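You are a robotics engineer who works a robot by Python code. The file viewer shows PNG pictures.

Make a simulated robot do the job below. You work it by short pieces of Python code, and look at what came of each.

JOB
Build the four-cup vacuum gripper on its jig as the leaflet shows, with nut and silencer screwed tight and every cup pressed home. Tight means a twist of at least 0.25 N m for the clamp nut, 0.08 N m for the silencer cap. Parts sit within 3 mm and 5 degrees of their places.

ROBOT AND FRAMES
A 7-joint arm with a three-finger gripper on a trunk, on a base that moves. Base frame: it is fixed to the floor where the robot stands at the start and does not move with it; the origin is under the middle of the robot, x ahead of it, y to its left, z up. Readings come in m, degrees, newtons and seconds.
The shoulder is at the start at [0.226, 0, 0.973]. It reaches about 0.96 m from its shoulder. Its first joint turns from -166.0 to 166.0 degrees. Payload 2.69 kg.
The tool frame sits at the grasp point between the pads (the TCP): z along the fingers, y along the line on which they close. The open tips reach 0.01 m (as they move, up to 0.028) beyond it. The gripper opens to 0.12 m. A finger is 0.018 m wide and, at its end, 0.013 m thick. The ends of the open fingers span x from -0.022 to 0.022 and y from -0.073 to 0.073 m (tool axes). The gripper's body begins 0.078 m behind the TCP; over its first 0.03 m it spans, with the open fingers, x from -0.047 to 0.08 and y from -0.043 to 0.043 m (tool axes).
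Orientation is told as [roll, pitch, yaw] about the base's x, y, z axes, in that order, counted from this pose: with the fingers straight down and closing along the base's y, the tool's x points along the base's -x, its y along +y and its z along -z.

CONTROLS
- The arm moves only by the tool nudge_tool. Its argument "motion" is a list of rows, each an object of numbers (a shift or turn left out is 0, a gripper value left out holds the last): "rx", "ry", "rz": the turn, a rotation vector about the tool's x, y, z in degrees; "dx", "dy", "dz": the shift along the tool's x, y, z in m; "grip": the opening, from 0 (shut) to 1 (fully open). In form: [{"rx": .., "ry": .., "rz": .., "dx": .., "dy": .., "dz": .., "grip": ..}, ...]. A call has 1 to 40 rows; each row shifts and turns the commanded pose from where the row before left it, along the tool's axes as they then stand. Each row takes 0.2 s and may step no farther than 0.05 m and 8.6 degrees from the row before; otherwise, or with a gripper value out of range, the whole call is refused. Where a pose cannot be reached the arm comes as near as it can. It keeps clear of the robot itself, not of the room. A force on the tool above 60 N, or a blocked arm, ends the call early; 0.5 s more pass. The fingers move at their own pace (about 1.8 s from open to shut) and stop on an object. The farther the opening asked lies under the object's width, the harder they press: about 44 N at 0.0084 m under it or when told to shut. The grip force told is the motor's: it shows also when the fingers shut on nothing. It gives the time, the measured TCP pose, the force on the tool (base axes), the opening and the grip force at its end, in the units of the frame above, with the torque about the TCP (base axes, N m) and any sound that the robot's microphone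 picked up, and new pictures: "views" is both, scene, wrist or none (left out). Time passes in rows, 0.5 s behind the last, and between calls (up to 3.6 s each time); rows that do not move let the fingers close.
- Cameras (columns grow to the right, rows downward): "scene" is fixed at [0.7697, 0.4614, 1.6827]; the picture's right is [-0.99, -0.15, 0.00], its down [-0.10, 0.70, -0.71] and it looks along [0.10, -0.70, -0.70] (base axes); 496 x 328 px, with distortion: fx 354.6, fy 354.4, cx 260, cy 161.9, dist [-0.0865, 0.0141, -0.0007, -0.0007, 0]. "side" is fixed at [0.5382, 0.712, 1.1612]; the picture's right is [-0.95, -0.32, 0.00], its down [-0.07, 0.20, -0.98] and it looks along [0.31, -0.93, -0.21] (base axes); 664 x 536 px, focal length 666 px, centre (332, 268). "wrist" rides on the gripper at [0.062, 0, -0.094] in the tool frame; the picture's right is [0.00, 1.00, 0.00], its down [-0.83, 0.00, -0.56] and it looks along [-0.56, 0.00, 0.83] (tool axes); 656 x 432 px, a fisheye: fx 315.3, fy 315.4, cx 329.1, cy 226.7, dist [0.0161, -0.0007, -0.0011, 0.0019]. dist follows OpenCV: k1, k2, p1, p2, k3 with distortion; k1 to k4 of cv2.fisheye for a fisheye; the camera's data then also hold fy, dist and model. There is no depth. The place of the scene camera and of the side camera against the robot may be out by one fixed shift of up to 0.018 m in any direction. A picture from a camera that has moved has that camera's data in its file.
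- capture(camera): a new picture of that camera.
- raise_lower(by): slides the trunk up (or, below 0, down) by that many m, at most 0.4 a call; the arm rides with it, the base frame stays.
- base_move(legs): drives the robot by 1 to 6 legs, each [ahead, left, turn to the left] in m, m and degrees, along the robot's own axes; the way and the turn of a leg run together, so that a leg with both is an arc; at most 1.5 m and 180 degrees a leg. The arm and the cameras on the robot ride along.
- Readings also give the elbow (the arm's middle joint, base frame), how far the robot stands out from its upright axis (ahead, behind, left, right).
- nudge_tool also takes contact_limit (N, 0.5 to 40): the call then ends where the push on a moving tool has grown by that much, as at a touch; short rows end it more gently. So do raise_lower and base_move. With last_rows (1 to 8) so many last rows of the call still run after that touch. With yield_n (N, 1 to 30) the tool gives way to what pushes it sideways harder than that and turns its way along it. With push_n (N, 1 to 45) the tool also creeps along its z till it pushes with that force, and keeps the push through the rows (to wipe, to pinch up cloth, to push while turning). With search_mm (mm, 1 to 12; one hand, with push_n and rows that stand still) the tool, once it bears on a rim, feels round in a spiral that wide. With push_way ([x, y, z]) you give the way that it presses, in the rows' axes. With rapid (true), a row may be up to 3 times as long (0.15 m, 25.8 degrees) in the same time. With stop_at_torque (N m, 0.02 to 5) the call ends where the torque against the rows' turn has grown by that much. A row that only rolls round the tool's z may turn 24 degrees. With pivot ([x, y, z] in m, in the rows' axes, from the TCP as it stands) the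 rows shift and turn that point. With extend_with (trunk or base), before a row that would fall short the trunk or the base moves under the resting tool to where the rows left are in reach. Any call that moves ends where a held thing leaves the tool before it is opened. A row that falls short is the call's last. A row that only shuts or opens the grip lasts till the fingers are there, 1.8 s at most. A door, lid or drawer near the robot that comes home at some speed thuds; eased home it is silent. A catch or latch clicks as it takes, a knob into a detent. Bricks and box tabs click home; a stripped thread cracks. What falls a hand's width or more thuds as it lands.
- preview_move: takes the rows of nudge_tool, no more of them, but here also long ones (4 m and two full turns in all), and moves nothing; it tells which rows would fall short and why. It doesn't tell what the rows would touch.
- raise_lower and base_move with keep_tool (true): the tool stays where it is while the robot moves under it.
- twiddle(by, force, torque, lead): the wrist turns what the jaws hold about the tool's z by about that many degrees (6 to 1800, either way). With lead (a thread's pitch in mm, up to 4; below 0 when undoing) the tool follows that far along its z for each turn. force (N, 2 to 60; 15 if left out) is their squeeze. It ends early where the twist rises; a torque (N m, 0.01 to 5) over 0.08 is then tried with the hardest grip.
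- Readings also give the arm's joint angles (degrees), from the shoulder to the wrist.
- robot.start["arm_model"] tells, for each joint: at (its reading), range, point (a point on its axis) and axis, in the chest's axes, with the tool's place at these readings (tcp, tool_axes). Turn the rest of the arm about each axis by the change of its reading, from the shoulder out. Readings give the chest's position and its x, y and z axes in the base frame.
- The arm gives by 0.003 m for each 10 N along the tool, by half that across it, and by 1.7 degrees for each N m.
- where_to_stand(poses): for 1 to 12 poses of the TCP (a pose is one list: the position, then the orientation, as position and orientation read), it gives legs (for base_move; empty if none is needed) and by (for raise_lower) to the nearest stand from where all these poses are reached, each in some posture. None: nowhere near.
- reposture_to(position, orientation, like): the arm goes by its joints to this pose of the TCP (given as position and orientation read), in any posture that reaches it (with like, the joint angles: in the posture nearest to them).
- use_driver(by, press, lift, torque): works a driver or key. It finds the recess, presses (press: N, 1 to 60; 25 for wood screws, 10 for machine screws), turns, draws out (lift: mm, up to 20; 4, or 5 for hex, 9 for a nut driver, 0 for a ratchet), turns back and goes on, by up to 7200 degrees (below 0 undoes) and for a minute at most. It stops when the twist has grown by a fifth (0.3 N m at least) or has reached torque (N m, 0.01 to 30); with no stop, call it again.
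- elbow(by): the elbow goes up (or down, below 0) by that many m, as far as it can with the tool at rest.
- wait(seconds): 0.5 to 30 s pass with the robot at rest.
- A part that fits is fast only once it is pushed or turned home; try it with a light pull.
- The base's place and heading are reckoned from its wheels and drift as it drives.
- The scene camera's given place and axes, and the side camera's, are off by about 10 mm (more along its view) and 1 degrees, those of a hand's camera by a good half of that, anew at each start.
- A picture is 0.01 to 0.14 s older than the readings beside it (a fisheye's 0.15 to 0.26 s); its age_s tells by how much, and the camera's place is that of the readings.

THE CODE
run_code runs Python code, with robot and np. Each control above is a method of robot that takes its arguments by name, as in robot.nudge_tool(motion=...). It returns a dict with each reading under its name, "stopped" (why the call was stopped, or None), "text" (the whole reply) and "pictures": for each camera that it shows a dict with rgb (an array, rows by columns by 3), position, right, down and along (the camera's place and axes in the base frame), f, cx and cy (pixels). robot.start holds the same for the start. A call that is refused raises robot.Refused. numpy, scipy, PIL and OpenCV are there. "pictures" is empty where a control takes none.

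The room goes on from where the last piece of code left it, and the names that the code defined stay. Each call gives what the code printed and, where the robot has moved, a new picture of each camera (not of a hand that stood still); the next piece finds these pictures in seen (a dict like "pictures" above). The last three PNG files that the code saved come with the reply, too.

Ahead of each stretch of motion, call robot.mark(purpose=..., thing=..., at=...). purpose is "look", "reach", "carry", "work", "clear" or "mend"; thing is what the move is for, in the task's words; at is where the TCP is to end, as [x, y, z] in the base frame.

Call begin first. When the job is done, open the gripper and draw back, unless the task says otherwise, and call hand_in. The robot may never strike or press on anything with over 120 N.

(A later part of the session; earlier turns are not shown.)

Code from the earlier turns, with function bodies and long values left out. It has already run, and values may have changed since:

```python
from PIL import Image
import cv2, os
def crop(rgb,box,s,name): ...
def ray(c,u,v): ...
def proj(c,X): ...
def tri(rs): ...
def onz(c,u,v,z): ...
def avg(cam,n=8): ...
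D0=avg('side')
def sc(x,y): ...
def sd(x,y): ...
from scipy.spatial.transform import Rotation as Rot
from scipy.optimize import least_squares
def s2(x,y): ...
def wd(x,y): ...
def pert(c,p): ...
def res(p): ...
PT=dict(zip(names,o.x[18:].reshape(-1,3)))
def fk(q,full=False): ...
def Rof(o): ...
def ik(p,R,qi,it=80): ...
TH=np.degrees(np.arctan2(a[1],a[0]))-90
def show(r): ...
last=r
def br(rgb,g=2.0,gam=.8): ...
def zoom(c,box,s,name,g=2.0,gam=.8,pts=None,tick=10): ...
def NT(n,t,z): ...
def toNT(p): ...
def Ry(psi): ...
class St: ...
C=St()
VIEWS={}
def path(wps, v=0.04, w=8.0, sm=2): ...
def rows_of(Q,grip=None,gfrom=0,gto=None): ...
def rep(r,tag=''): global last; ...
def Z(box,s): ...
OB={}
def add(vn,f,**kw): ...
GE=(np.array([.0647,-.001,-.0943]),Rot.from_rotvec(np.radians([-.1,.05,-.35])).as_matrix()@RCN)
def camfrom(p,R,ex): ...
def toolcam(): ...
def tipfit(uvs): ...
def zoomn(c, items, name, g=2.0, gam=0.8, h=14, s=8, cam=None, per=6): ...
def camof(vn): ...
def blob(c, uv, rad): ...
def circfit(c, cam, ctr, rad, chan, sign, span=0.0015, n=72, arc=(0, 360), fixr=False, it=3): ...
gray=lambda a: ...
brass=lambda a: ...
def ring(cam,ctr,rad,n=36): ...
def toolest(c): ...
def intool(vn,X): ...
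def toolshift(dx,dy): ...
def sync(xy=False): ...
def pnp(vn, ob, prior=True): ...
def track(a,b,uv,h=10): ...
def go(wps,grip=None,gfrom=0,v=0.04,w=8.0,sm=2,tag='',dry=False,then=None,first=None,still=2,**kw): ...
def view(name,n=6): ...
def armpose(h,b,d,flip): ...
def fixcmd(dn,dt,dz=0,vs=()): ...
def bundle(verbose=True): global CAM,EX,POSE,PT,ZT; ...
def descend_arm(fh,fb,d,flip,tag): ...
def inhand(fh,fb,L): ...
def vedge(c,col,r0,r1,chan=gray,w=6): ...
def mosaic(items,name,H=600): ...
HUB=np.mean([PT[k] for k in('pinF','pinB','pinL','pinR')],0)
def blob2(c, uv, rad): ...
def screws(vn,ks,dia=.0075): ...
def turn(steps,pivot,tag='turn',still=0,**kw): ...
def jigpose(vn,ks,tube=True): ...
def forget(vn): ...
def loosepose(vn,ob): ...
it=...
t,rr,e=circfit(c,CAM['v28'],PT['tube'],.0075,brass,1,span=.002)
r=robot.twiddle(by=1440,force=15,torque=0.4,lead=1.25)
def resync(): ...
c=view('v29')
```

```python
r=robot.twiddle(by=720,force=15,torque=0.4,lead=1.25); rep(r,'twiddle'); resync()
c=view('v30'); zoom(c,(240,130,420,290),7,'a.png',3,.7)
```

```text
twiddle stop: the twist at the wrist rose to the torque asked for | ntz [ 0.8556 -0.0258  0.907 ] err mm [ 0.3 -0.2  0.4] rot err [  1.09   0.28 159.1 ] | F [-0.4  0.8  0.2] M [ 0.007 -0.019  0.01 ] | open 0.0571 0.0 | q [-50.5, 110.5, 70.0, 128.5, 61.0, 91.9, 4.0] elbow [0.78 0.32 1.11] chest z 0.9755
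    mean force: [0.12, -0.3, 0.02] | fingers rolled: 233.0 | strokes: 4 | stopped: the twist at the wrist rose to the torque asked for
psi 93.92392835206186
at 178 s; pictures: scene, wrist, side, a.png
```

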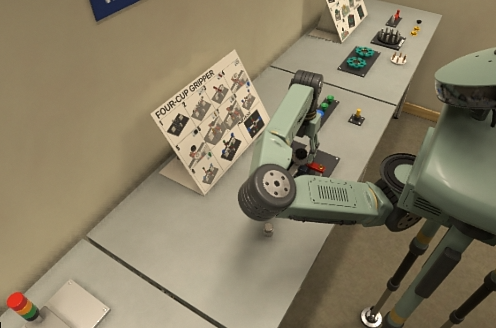

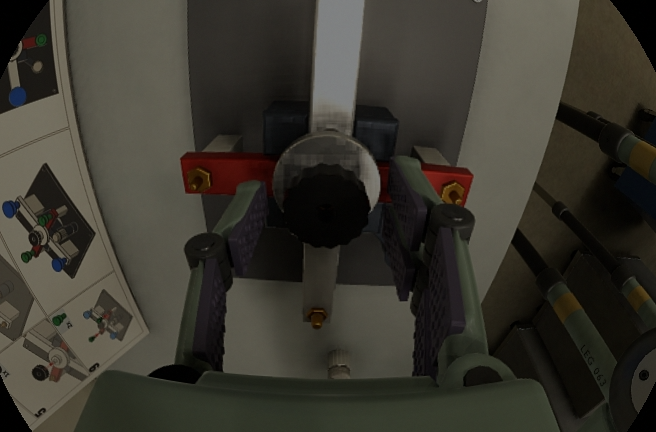

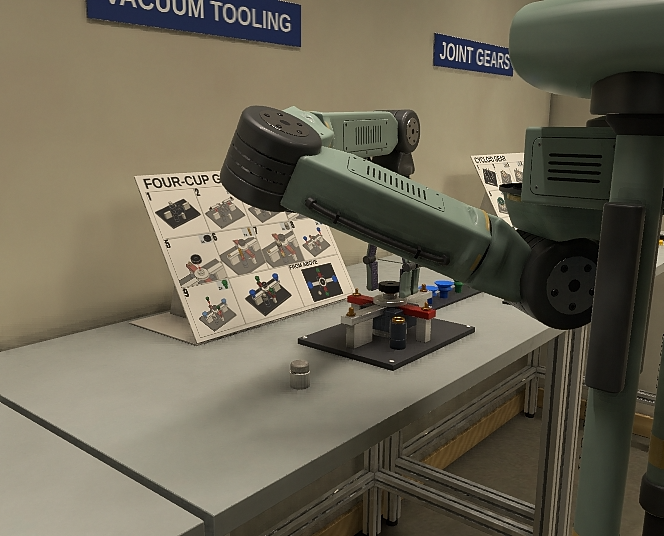

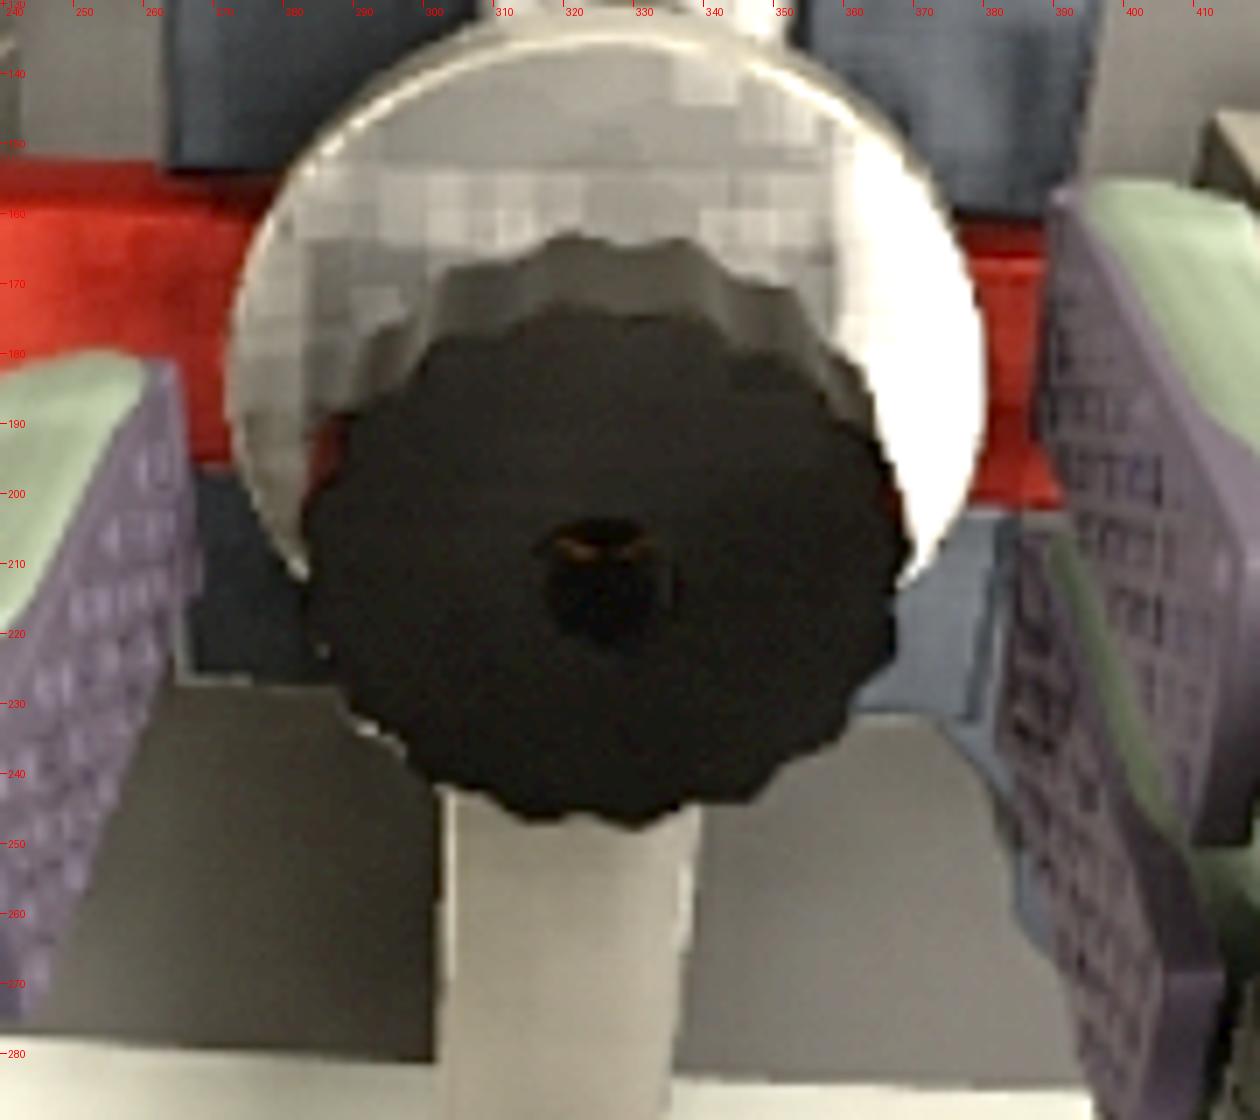

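```python
D2=avg('side',10)
mosaic([(D2,(365,270,420,355),1.3),(D0,(498,268,542,312),1.3),(D0,(412,262,488,312),1.3)],'a.png',500)
# leaflet rectified from hand-camera views
BL,BR,TL,TR=[PT[k] for k in('leafBL','leafBR','leafTL','leafTR')]
def leaf(vn,u0,u1,v0,v1,W):
    H=int(W*(v1-v0)*.304/((u1-u0)*.42)); U,V=np.meshgrid(np.linspace(u0,u1,W),np.linspace(v0,v1,H))
    X=(TL[None,None]*(1-U)[...,None]+TR*U[...,None])*(1-V)[...,None]+(BL*(1-U)[...,None]+BR*U[...,None])*V[...,None]
    uv=proj(camof(vn),X.reshape(-1,3)).reshape(H,W,2).astype(np.float32)
    return cv2.remap(br(VIEWS[vn]['rgb'],3,.9),uv[...,0],uv[...,1],cv2.INTER_CUBIC)
Image.fromarray(np.vstack([leaf('v29',.2,1,.38,1,1100),leaf('v7',.0,.8,.38,1,1100)])).save('b.png')
mosaic([(VIEWS['v4'],(125,260,225,380),2.2),(VIEWS['v29'],(235,5,320,90),2.5)],'c.png',800)
```

```text
at 178 s; pictures: a.png, b.png, c.png
```

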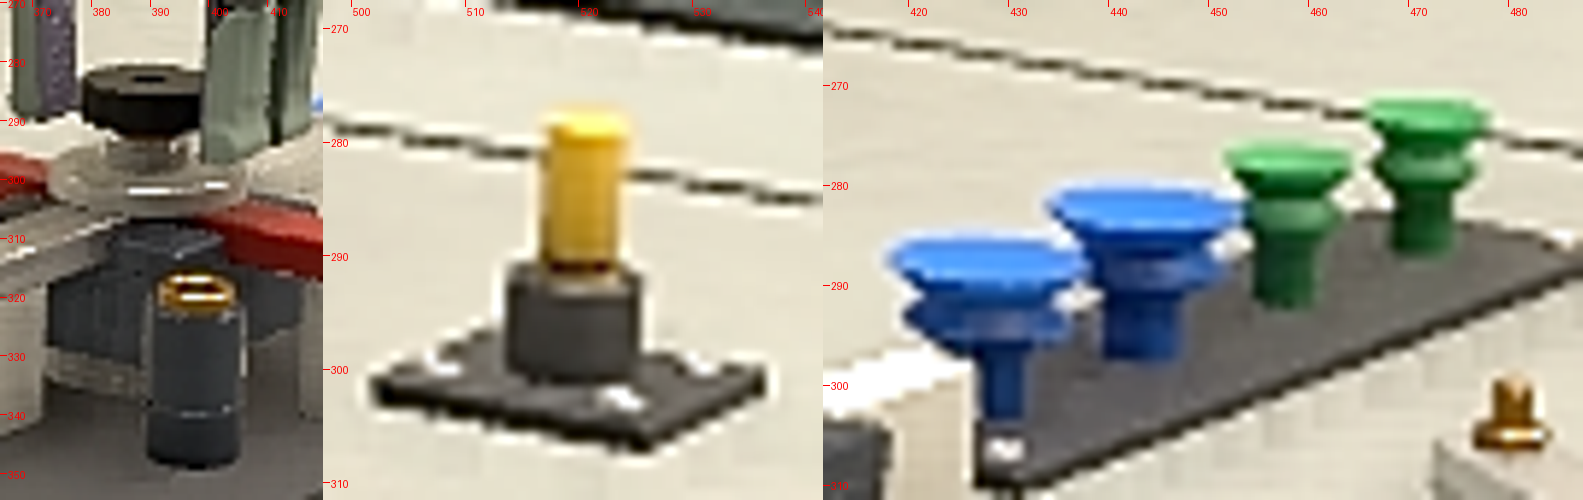

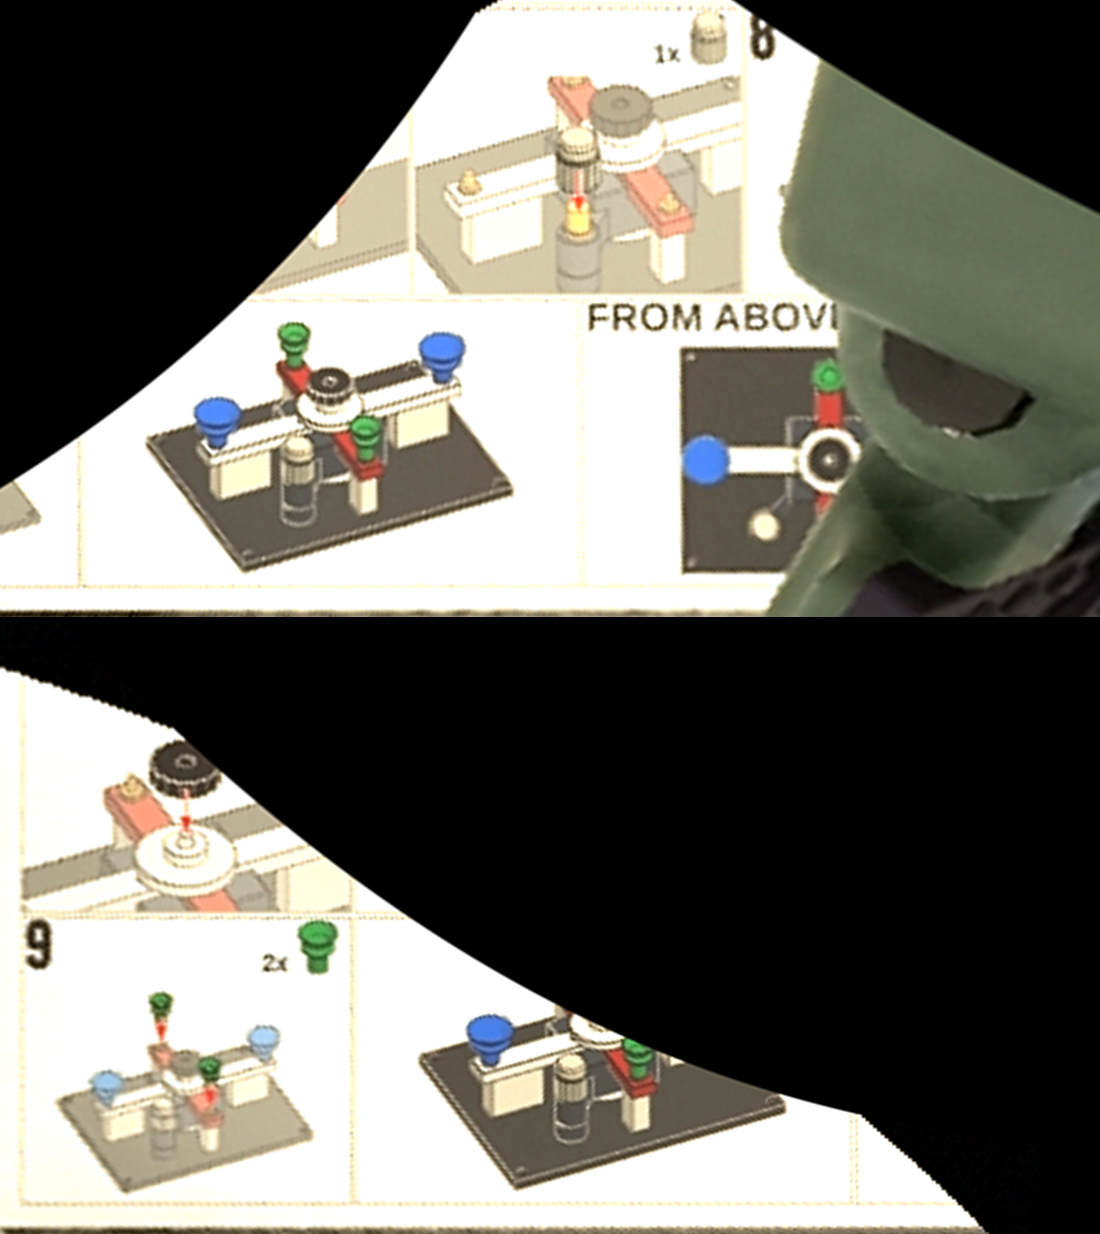

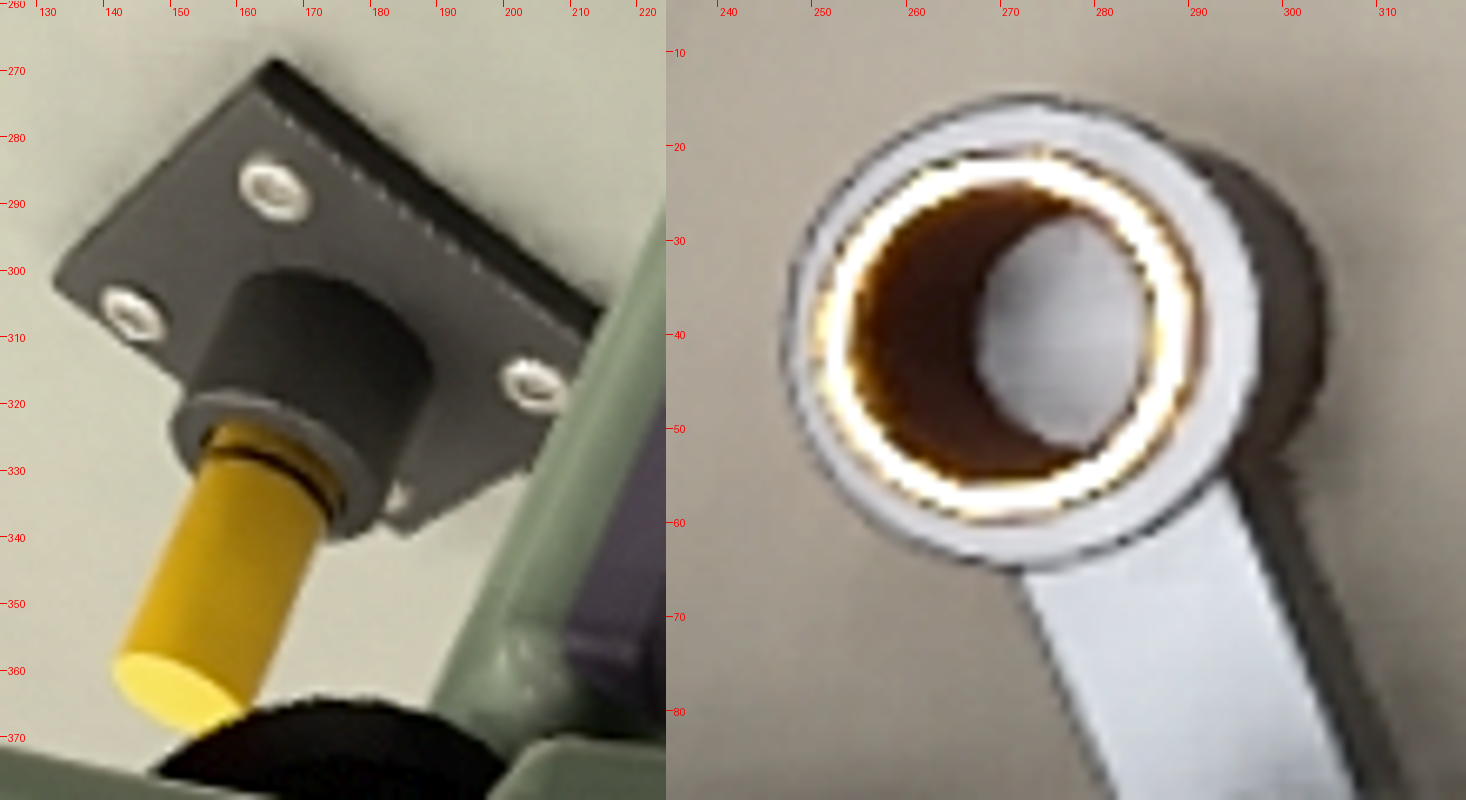

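```python
cam=CAM['v29']; f=Z((235,5),800/85)
for z in(.815,.82,.825,.83):
    t,rr,e=circfit(VIEWS['v29'],cam,np.r_[PT['tube'][:2],z],.007,gray,-1,span=.002,arc=(90+TH,270+TH)); print(z,toNT(t).round(4),round(rr,4),e)
g=toNT(PT['yel']); p=toNT(C.p)
robot.mark(purpose='clear',thing='clamp nut',at=NT(p[0],p[1],0.95).tolist())
robot.mark(purpose='reach',thing='yellow cartridge',at=NT(g[0],g[1],0.868).tolist())
wps=[(p[0],p[1],0.958,C.psi),(0.83,-0.15,0.95,90),(g[0],g[1],0.925,90),(g[0],g[1],0.895,90)]
go(wps,grip=.028/.12,gfrom=4,dry=True); go(wps,grip=.028/.12,gfrom=4,tag='over yellow')
c=view('v31'); zoom(c,(260,110,400,230),9,'a.png',1.8,.8,pts=proj(camof('v31'),np.array([PT[k] for k in('yel','yp1','yp4')])))
```

```text
0.815 [0.7985 0.0291 0.815 ] 0.0079 0.00010469512514221704
0.82 [0.7992 0.0294 0.82  ] 0.0077 0.00010564932246241894
0.825 [0.7999 0.0298 0.825 ] 0.0075 0.00010380512709827743
0.83 [0.8007 0.0301 0.83  ] 0.0073 0.00010470769579596067
16 every row is in reach
over yellow stop: None | ntz [ 0.785  -0.3856  0.8952] err mm [-0.3  0.1  0.2] rot err [0.2  0.7  0.13] | F [-0.1  0.4  0.2] M [ 0.004 -0.009  0.02 ] | open 0.0282 0.0 | q [15.3, 111.0, 87.6, 89.8, 68.3, 92.3, -16.0] elbow [ 0.86 -0.03  1.1 ] chest z 0.9737
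    mean force: [-0.22, -0.06, -0.32] | joints allow a turn about the tool's z of: [190.0, -160.0]
at 181 s; pictures: scene, wrist, side, a.png
```

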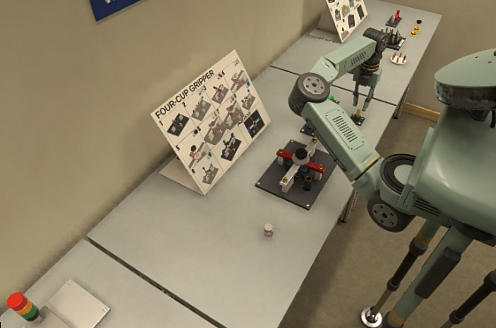

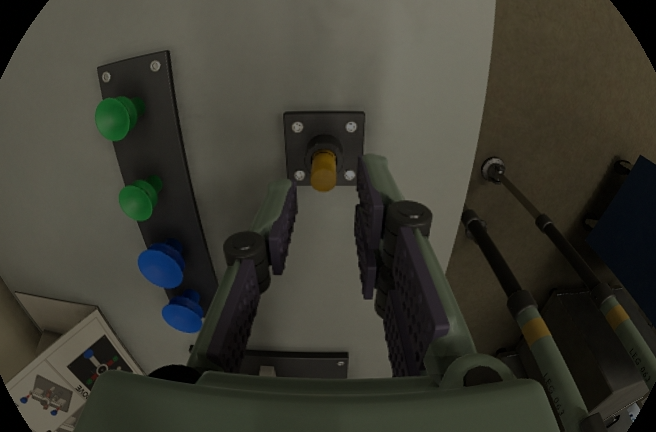

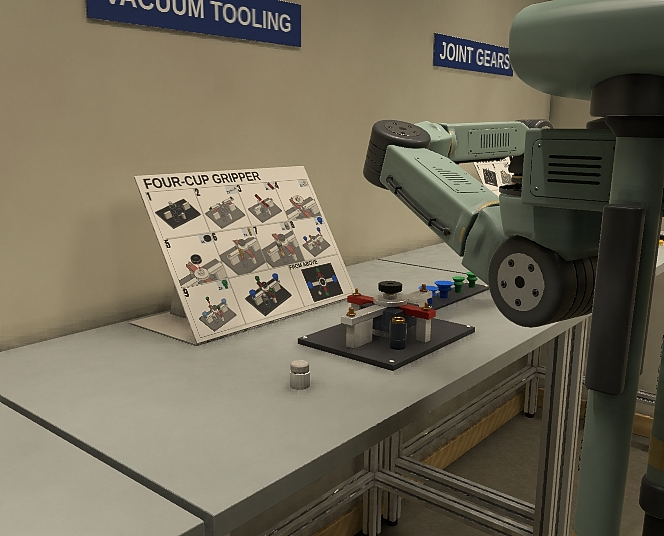

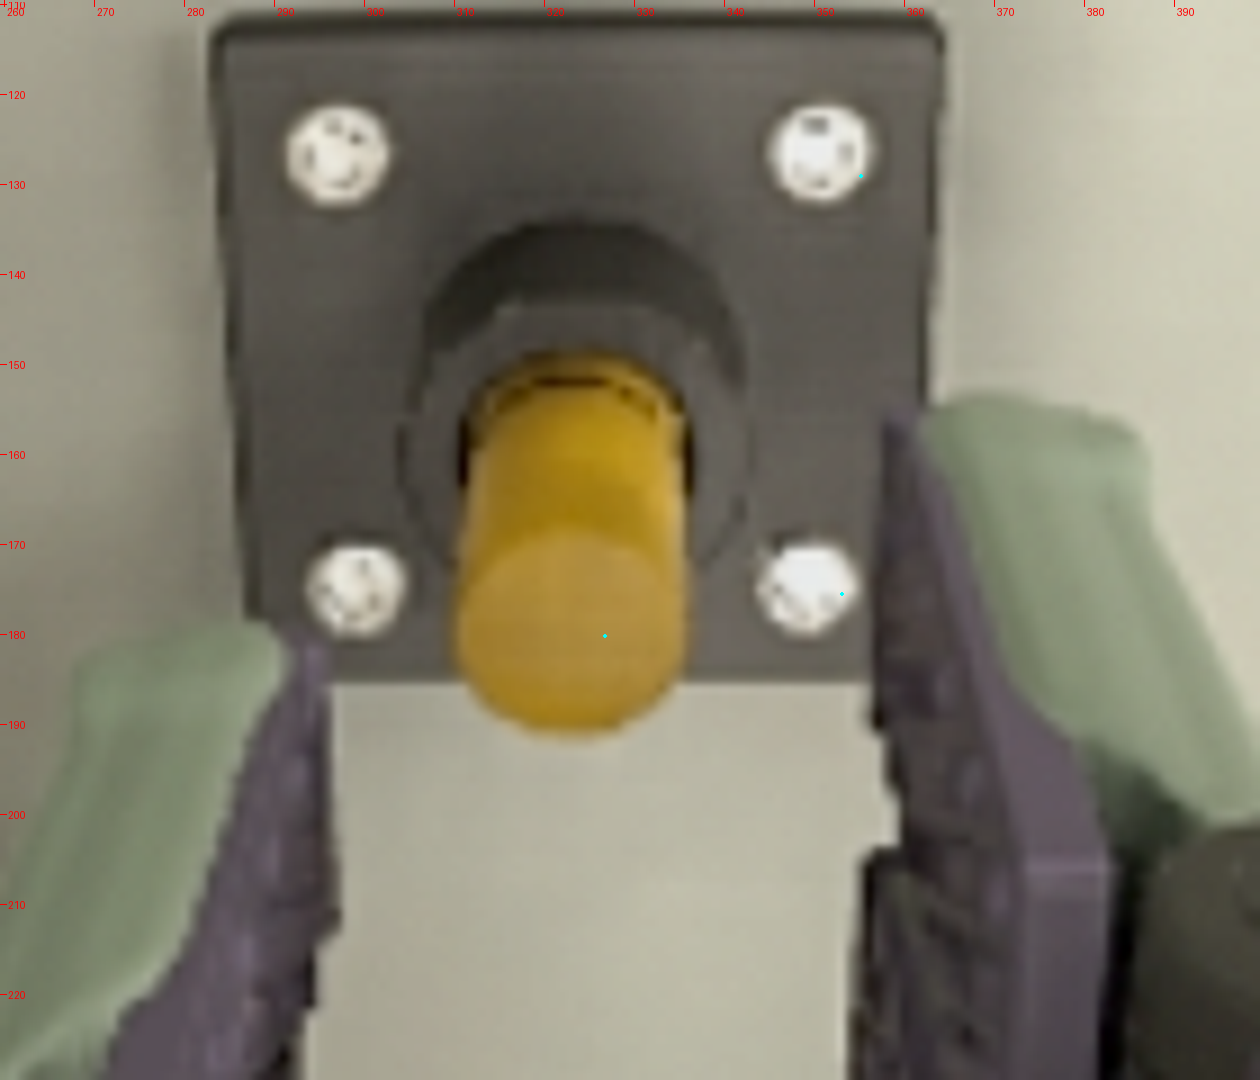

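```python
def fixrot(vn):
    c=VIEWS[vn]; Rc=np.c_[c['right'],c['down'],c['along']]; R1=Rc@GE[1].T
    print('tilt by camera',toNT(np.degrees(Rot.from_matrix(R1@Ry(C.psi).T).as_rotvec())).round(2),'by reading',toNT(np.degrees(Rot.from_matrix(c['read'][1]@Ry(C.psi).T).as_rotvec())).round(2))
    C.R=Rot.from_matrix(np.array([R1,c['read'][1]])).mean().as_matrix(); c['cmd']=(c['cmd'][0],C.R.copy())
fixrot('v31'); c=VIEWS['v31']; cam=camof('v31'); f=Z((260,110),9)
add('v31',f,yel=(572,636),yp1=(808,588),yp4=(820,152),yp3=(337,155),yp2=(356,590))
add('v4',Z((125,260),800/120),yp4=(133,315),yp2=(533,385))
Y=onz(cam,*f(572,636),PT['yel'][2]); Yb=np.mean([onz(cam,*OB[k]['v31'],.8055) for k in('yp1','yp2','yp3','yp4')],0); print(toNT(Y),toNT(Yb),toNT(PT['yel']),toNT(toolest(c)[0]))
print('dia',np.linalg.norm(onz(cam,*f(454,630),.8497)-onz(cam,*f(690,630),.8497)))
mosaic([(c,(80,40,215,345),2.0)],'a.png',1100)
```

```text
tilt by camera [ 0.25  0.56 -0.06] by reading [0.2  0.7  0.13]
[ 0.78692929 -0.38565903  0.84967562] [ 0.78705974 -0.38561049  0.8055    ] [ 0.78524408 -0.38574908  0.84967562] [ 0.78591465 -0.38496762  0.89518143]
dia 0.013890128725164591
at 181 s; pictures: a.png
```

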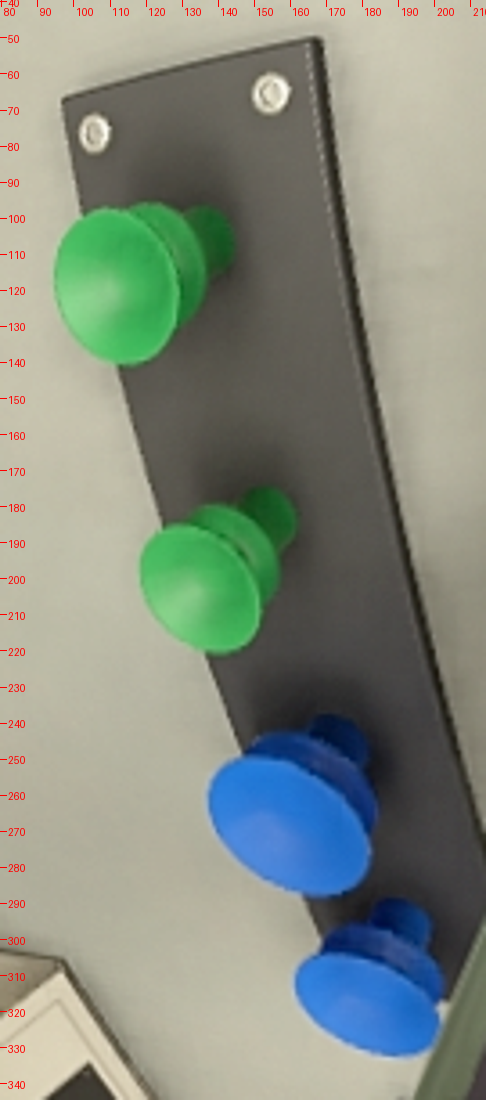

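```python
f=Z((80,40),1100/305); add('v31',f,g2=(117,286),g1=(200,588),b2=(290,825),b1=(368,1003),rack3=(270,93),rack4=(94,133))
p=toNT(C.p); s=p[:2]+np.array([.0016,-.0007])
go([(s[0],s[1],0.8672,90)],v=.012,then=0.004/.12,tag='grasp yellow')
c=view('v32'); zoom(c,(270,130,390,240),9,'a.png',1.8,.8)
```

```text
grasp yellow stop: None | ntz [ 0.7868 -0.3859  0.8682] err mm [-0.   0.6  1. ] rot err [ 0.   -0.1   0.02] | F [0.1 0.3 0.5] M [-0.004  0.009  0.02 ] | open 0.0133 32.5 | q [15.2, 109.3, 89.7, 91.8, 70.7, 89.7, -16.9] elbow [ 0.86 -0.04  1.09] chest z 0.9737
    mean force: [0.03, -0.25, 0.24] | joints allow a turn about the tool's z of: [190.0, -160.0]
at 183 s; pictures: scene, wrist, side, a.png
```

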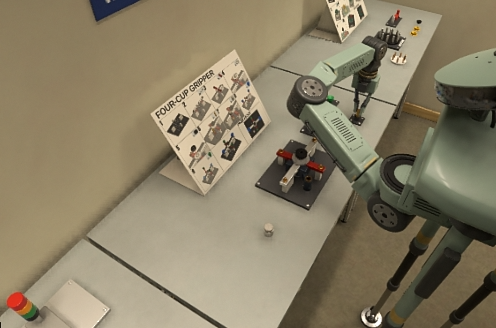

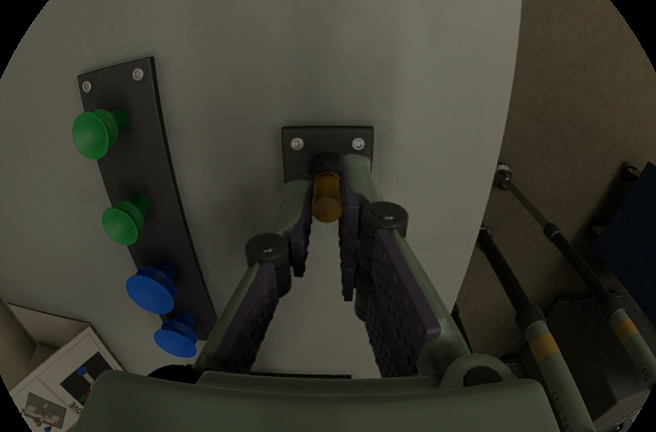

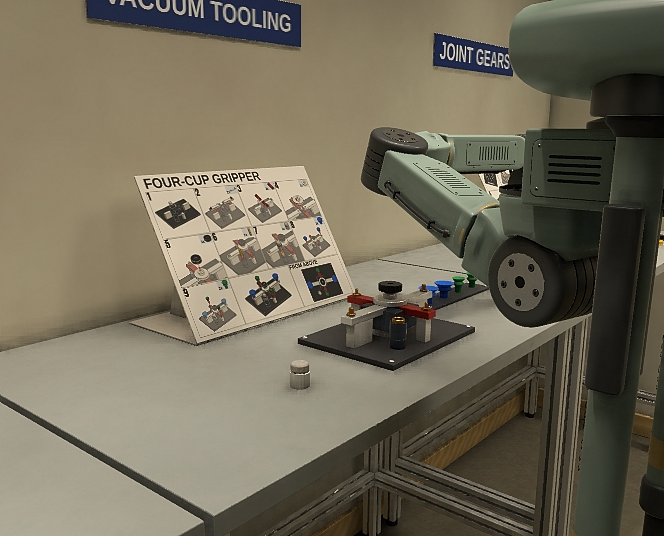

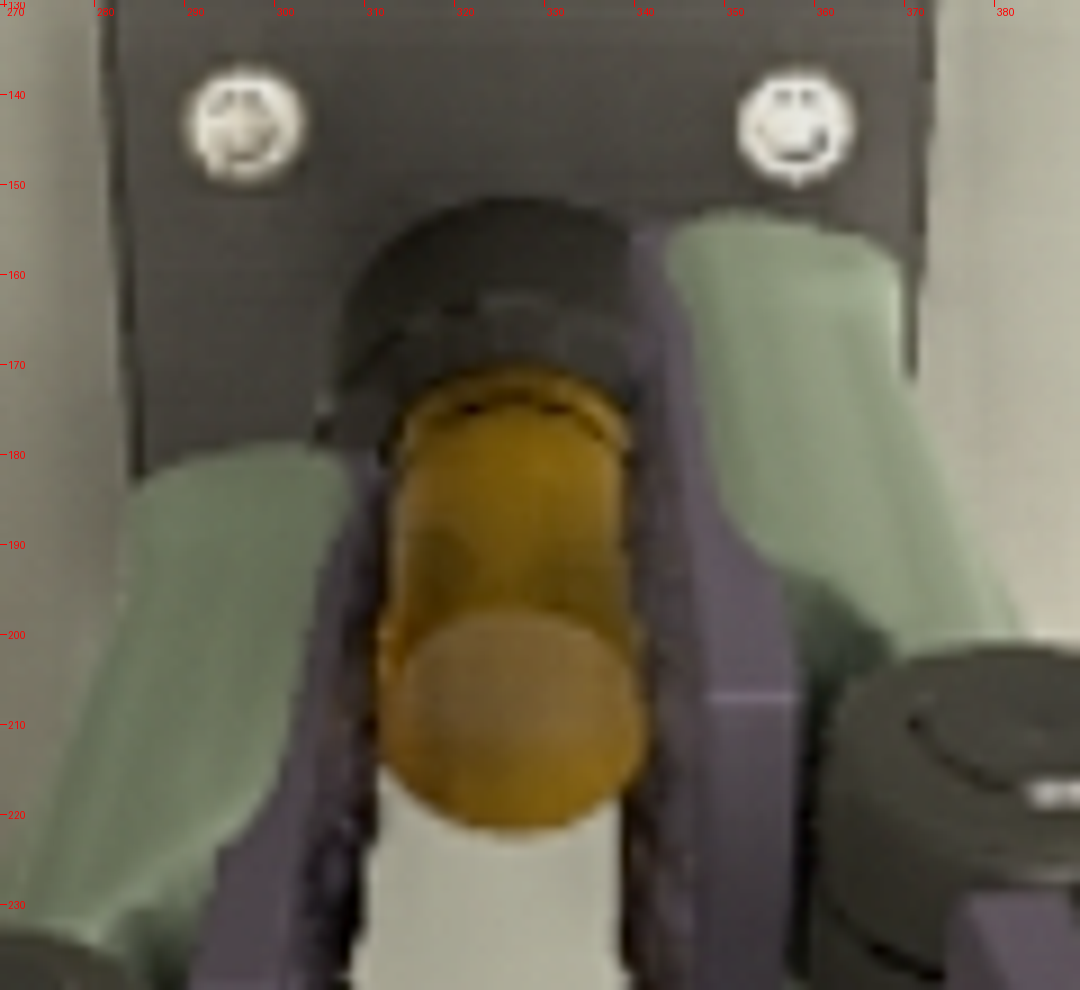

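```python
f=Z((270,130),9); add('v32',f,yp4=(796,127),yp3=(244,124))
ct=toolcam(); zy=toolest(VIEWS['v32'])[0][2]-.8497; yh=onz(ct,*f(514,724),zy); print(zy,yh)
tb=toNT(PT['tube']); p=toNT(C.p); s=tb[:2]-toolshift(yh[0],yh[1])
robot.mark(purpose='carry',thing='yellow cartridge',at=NT(s[0],s[1],0.888).tolist())
wps=[(p[0],p[1],0.945,90),(0.795,-0.25,0.965,90),(s[0],s[1],0.965,90),(s[0],s[1],0.929,90)]
go(wps,v=.033,dry=True); go(wps,v=.033,tag='over bore')
c=view('v33'); zoom(c,(270,110,390,240),8,'a.png',2.2,.8,pts=ring(camof('v33'),PT['tube'],.0075)); zoom(avg('side'),(370,270,440,340),13,'c.png',1.3,.8)
```

```text
0.01823065967997972 [-0.00128894  0.00082305  0.01823066]
21 every row is in reach
over bore stop: None | ntz [0.8001 0.0291 0.9275] err mm [-0.5  0.5 -1.5] rot err [-0.1   0.   -0.08] | F [-0.2 -0.9 -0.2] M [-0.031  0.052  0.   ] | open 0.0133 30.9 | q [-60.4, 104.0, 57.3, 137.5, 56.0, 100.0, 5.8] elbow [0.73 0.38 1.08] chest z 0.9755
    mean force: [-0.06, 0.1, -0.22] | joints allow a turn about the tool's z of: [170.0, -60.0]
at 188 s; pictures: scene, wrist, side, a.png, c.png
```

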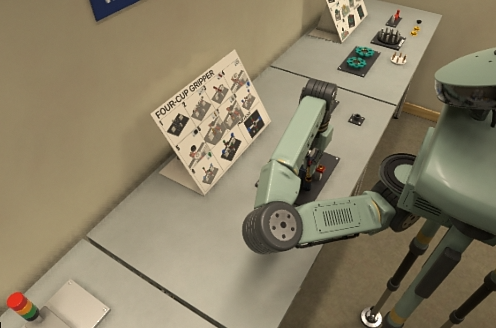

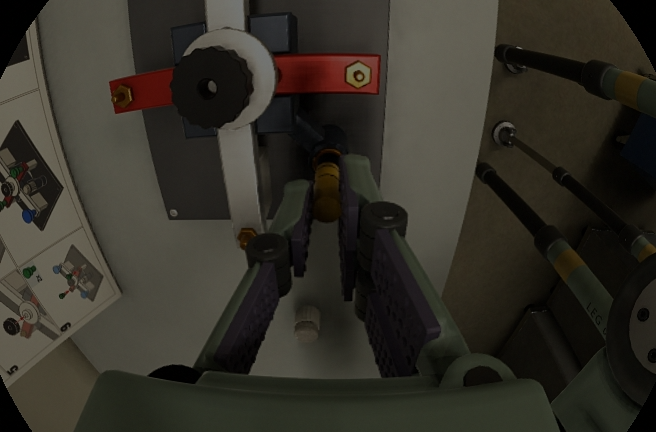

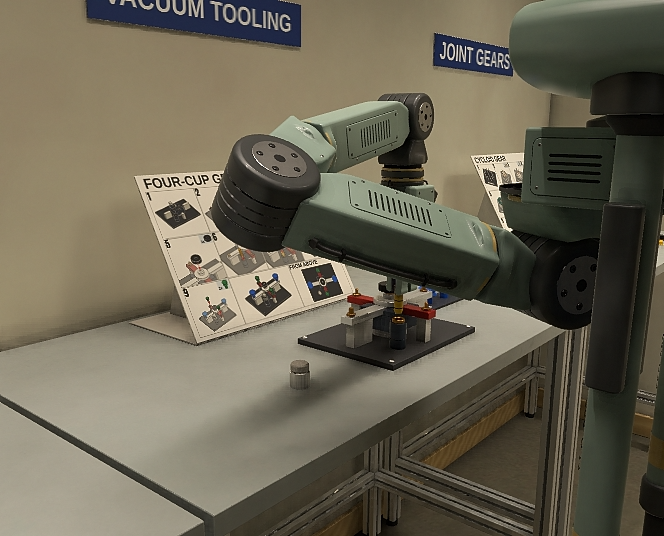

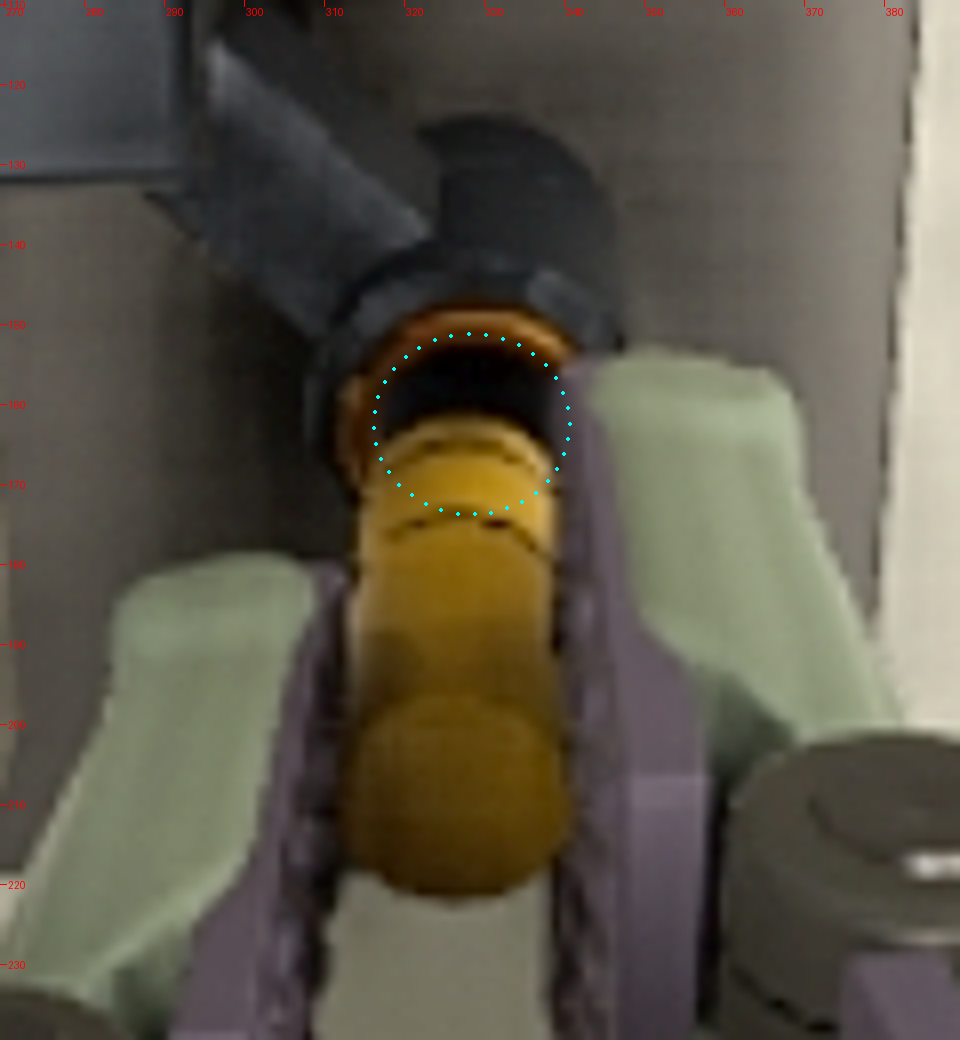

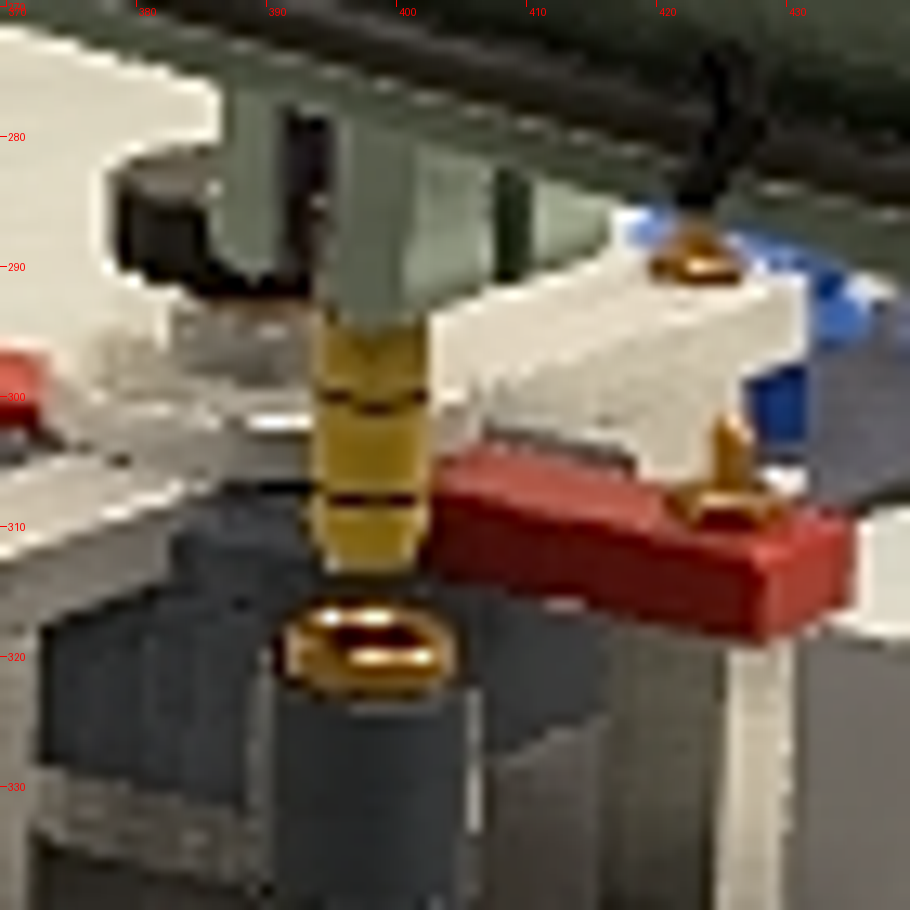

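```python
c=VIEWS['v33']; it=screws('v33',['screw_left']); cam=camof('v33')
t,rr,e=circfit(c,cam,PT['tube'],.0076,brass,1,span=.0015,arc=(TH-90-50,TH-90+75),fixr=True); print(toNT(t),e); it['tube']=proj(cam,t)[0]
pnp('v33',it); tt=intool('v33',PT['tube']); print(tt,yh)
d=(tt-yh)[:2]; assert np.abs(d).max()<.002
p=toNT(C.p); s=p[:2]+toolshift(*d)
r=go([(s[0],s[1],p[2]-.003,90),(s[0],s[1],0.8850,90)],v=.0035,sm=1,contact_limit=16,tag='insert')
if r['stopped']: sync()
c=view('v34'); zoom(c,(270,130,390,240),8,'a.png',2.5,.8); zoom(avg('side'),(370,270,440,340),13,'c.png',1.3,.8)
```

```text
screw_left [173.5 210.7] [-0.3  1.8]; 
[0.79925924 0.03031289 0.85443285] 0.00014404989892492434
v33 pose-est mm [ 0.5  0.5 -2.4] deg [-0.02  0.02 -0.29] pose-cmd [ 0.6  1.1 -2.9] res px [ 0.  -0.1 -0.   0.1]
[-0.00023291  0.00149436  0.07164318] [-0.00128894  0.00082305  0.01823066]
insert stop: None | ntz [0.7992 0.0272 0.8879] err mm [-0.7 -0.3  2.9] rot err [-0.1  -0.1  -0.08] | F [-1.4  0.7 12.4] M [ 0.039  0.037 -0.01 ] | open 0.0133 31.2 | q [-60.7, 101.5, 63.1, 141.4, 61.7, 96.8, 4.9] elbow [0.74 0.38 1.06] chest z 0.9757
    mean force: [0.53, 1.29, 11.23] | joints allow a turn about the tool's z of: [170.0, -90.0]
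at 191 s; pictures: scene, wrist, side, a.png, c.png
```

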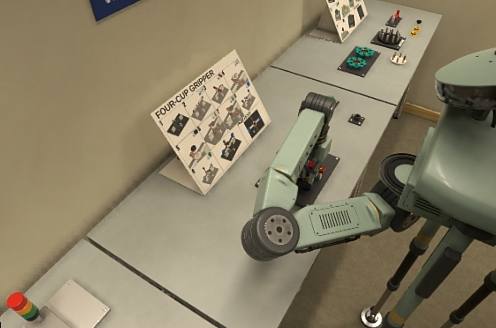

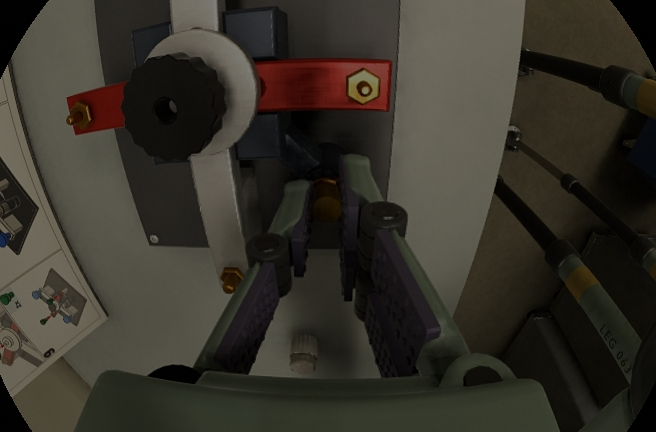

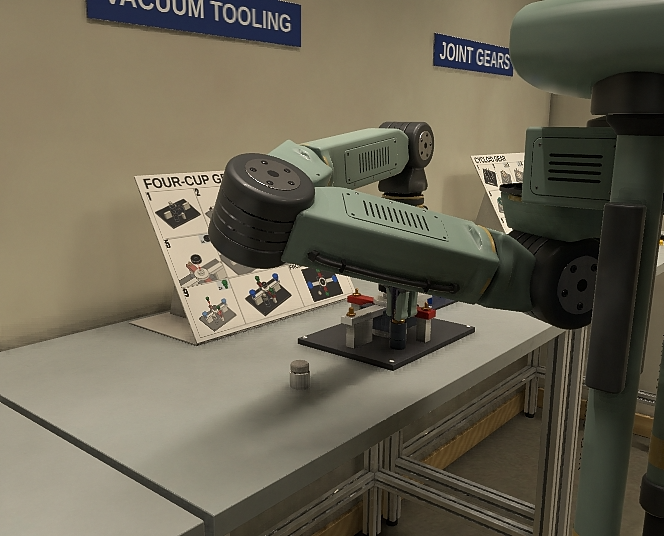

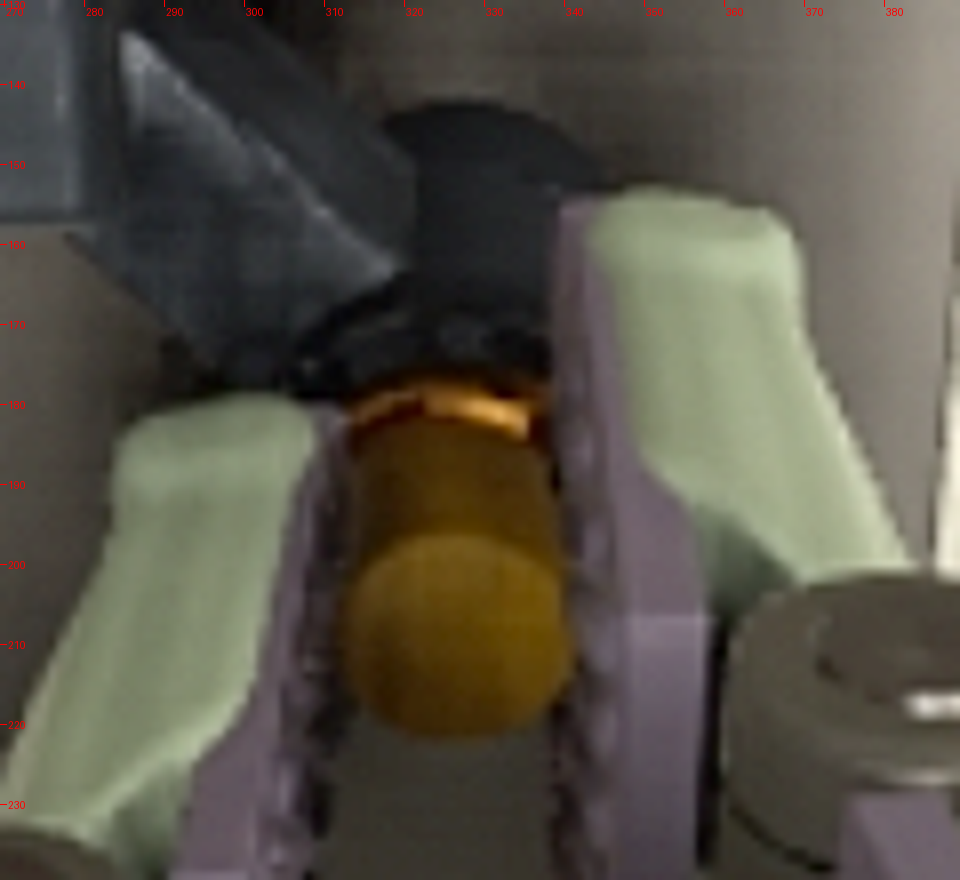

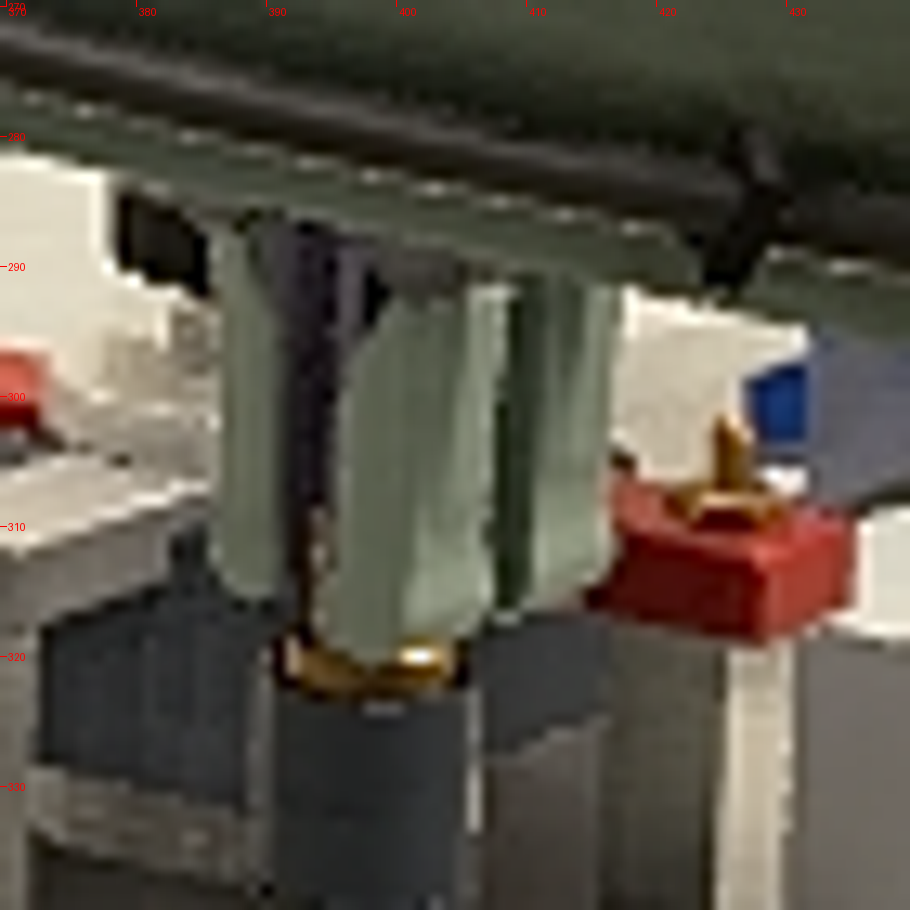

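```python
robot.mark(purpose='work',thing='yellow cartridge',at=NT(*toNT(C.p)[:2],0.887).tolist())
p=toNT(C.p)
r=go([(p[0],p[1],p[2]-.0035,90)],v=.0012,sm=1,tag='press')
c=view('v35')
def dz_between(a,b,names_uv):
    # height change of the hand between two like views, from tracked fixed points
    ca=camof(a); A=[];B=[]
    for uv,z in names_uv:
        X=onz(ca,*uv,z); A.append(X); B.append(track(VIEWS[a],VIEWS[b],uv))
    A=np.array(A);B=np.array(B)
    s=least_squares(lambda d:np.r_[(proj(pert(ca,d),A)-B).ravel(),d[3:]/.01],np.zeros(6),x_scale=.001); print('camera moved mm',(toNT(s.x[:3])*1e3).round(2),np.degrees(s.x[3:]).round(2),np.abs(s.fun).max().round(2)); return s.x
dz_between('v34','v35',[((363,87),.864),((78,115),.864),((168,106),.893),((153,239),.809),((231,279),.864),((304,352),.825)])
print('cartridge in hand',track(VIEWS['v34'],c,(327,200),8)-(327,200),track(VIEWS['v33'],c,(327,215),8)-(327,215))
```

```text
press stop: None | ntz [0.7999 0.0276 0.8859] err mm [0.  0.1 4.4] rot err [-0.1  -0.2   0.02] | F [ 0.1  2.3 18.5] M [ 0.054 -0.    -0.02 ] | open 0.0129 30.3 | q [-60.7, 101.4, 63.3, 141.5, 62.0, 96.7, 4.9] elbow [0.74 0.38 1.06] chest z 0.9757
    mean force: [0.51, 1.95, 18.91] | joints allow a turn about the tool's z of: [170.0, -90.0]
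camera moved mm [ 0.35  0.4  -0.97] [ 0.01 -0.1   0.07] 0.17
cartridge in hand [ 0.37353516 -0.16998291] [26.82321167 41.16384888]
at 192 s; pictures: scene, wrist, side
```

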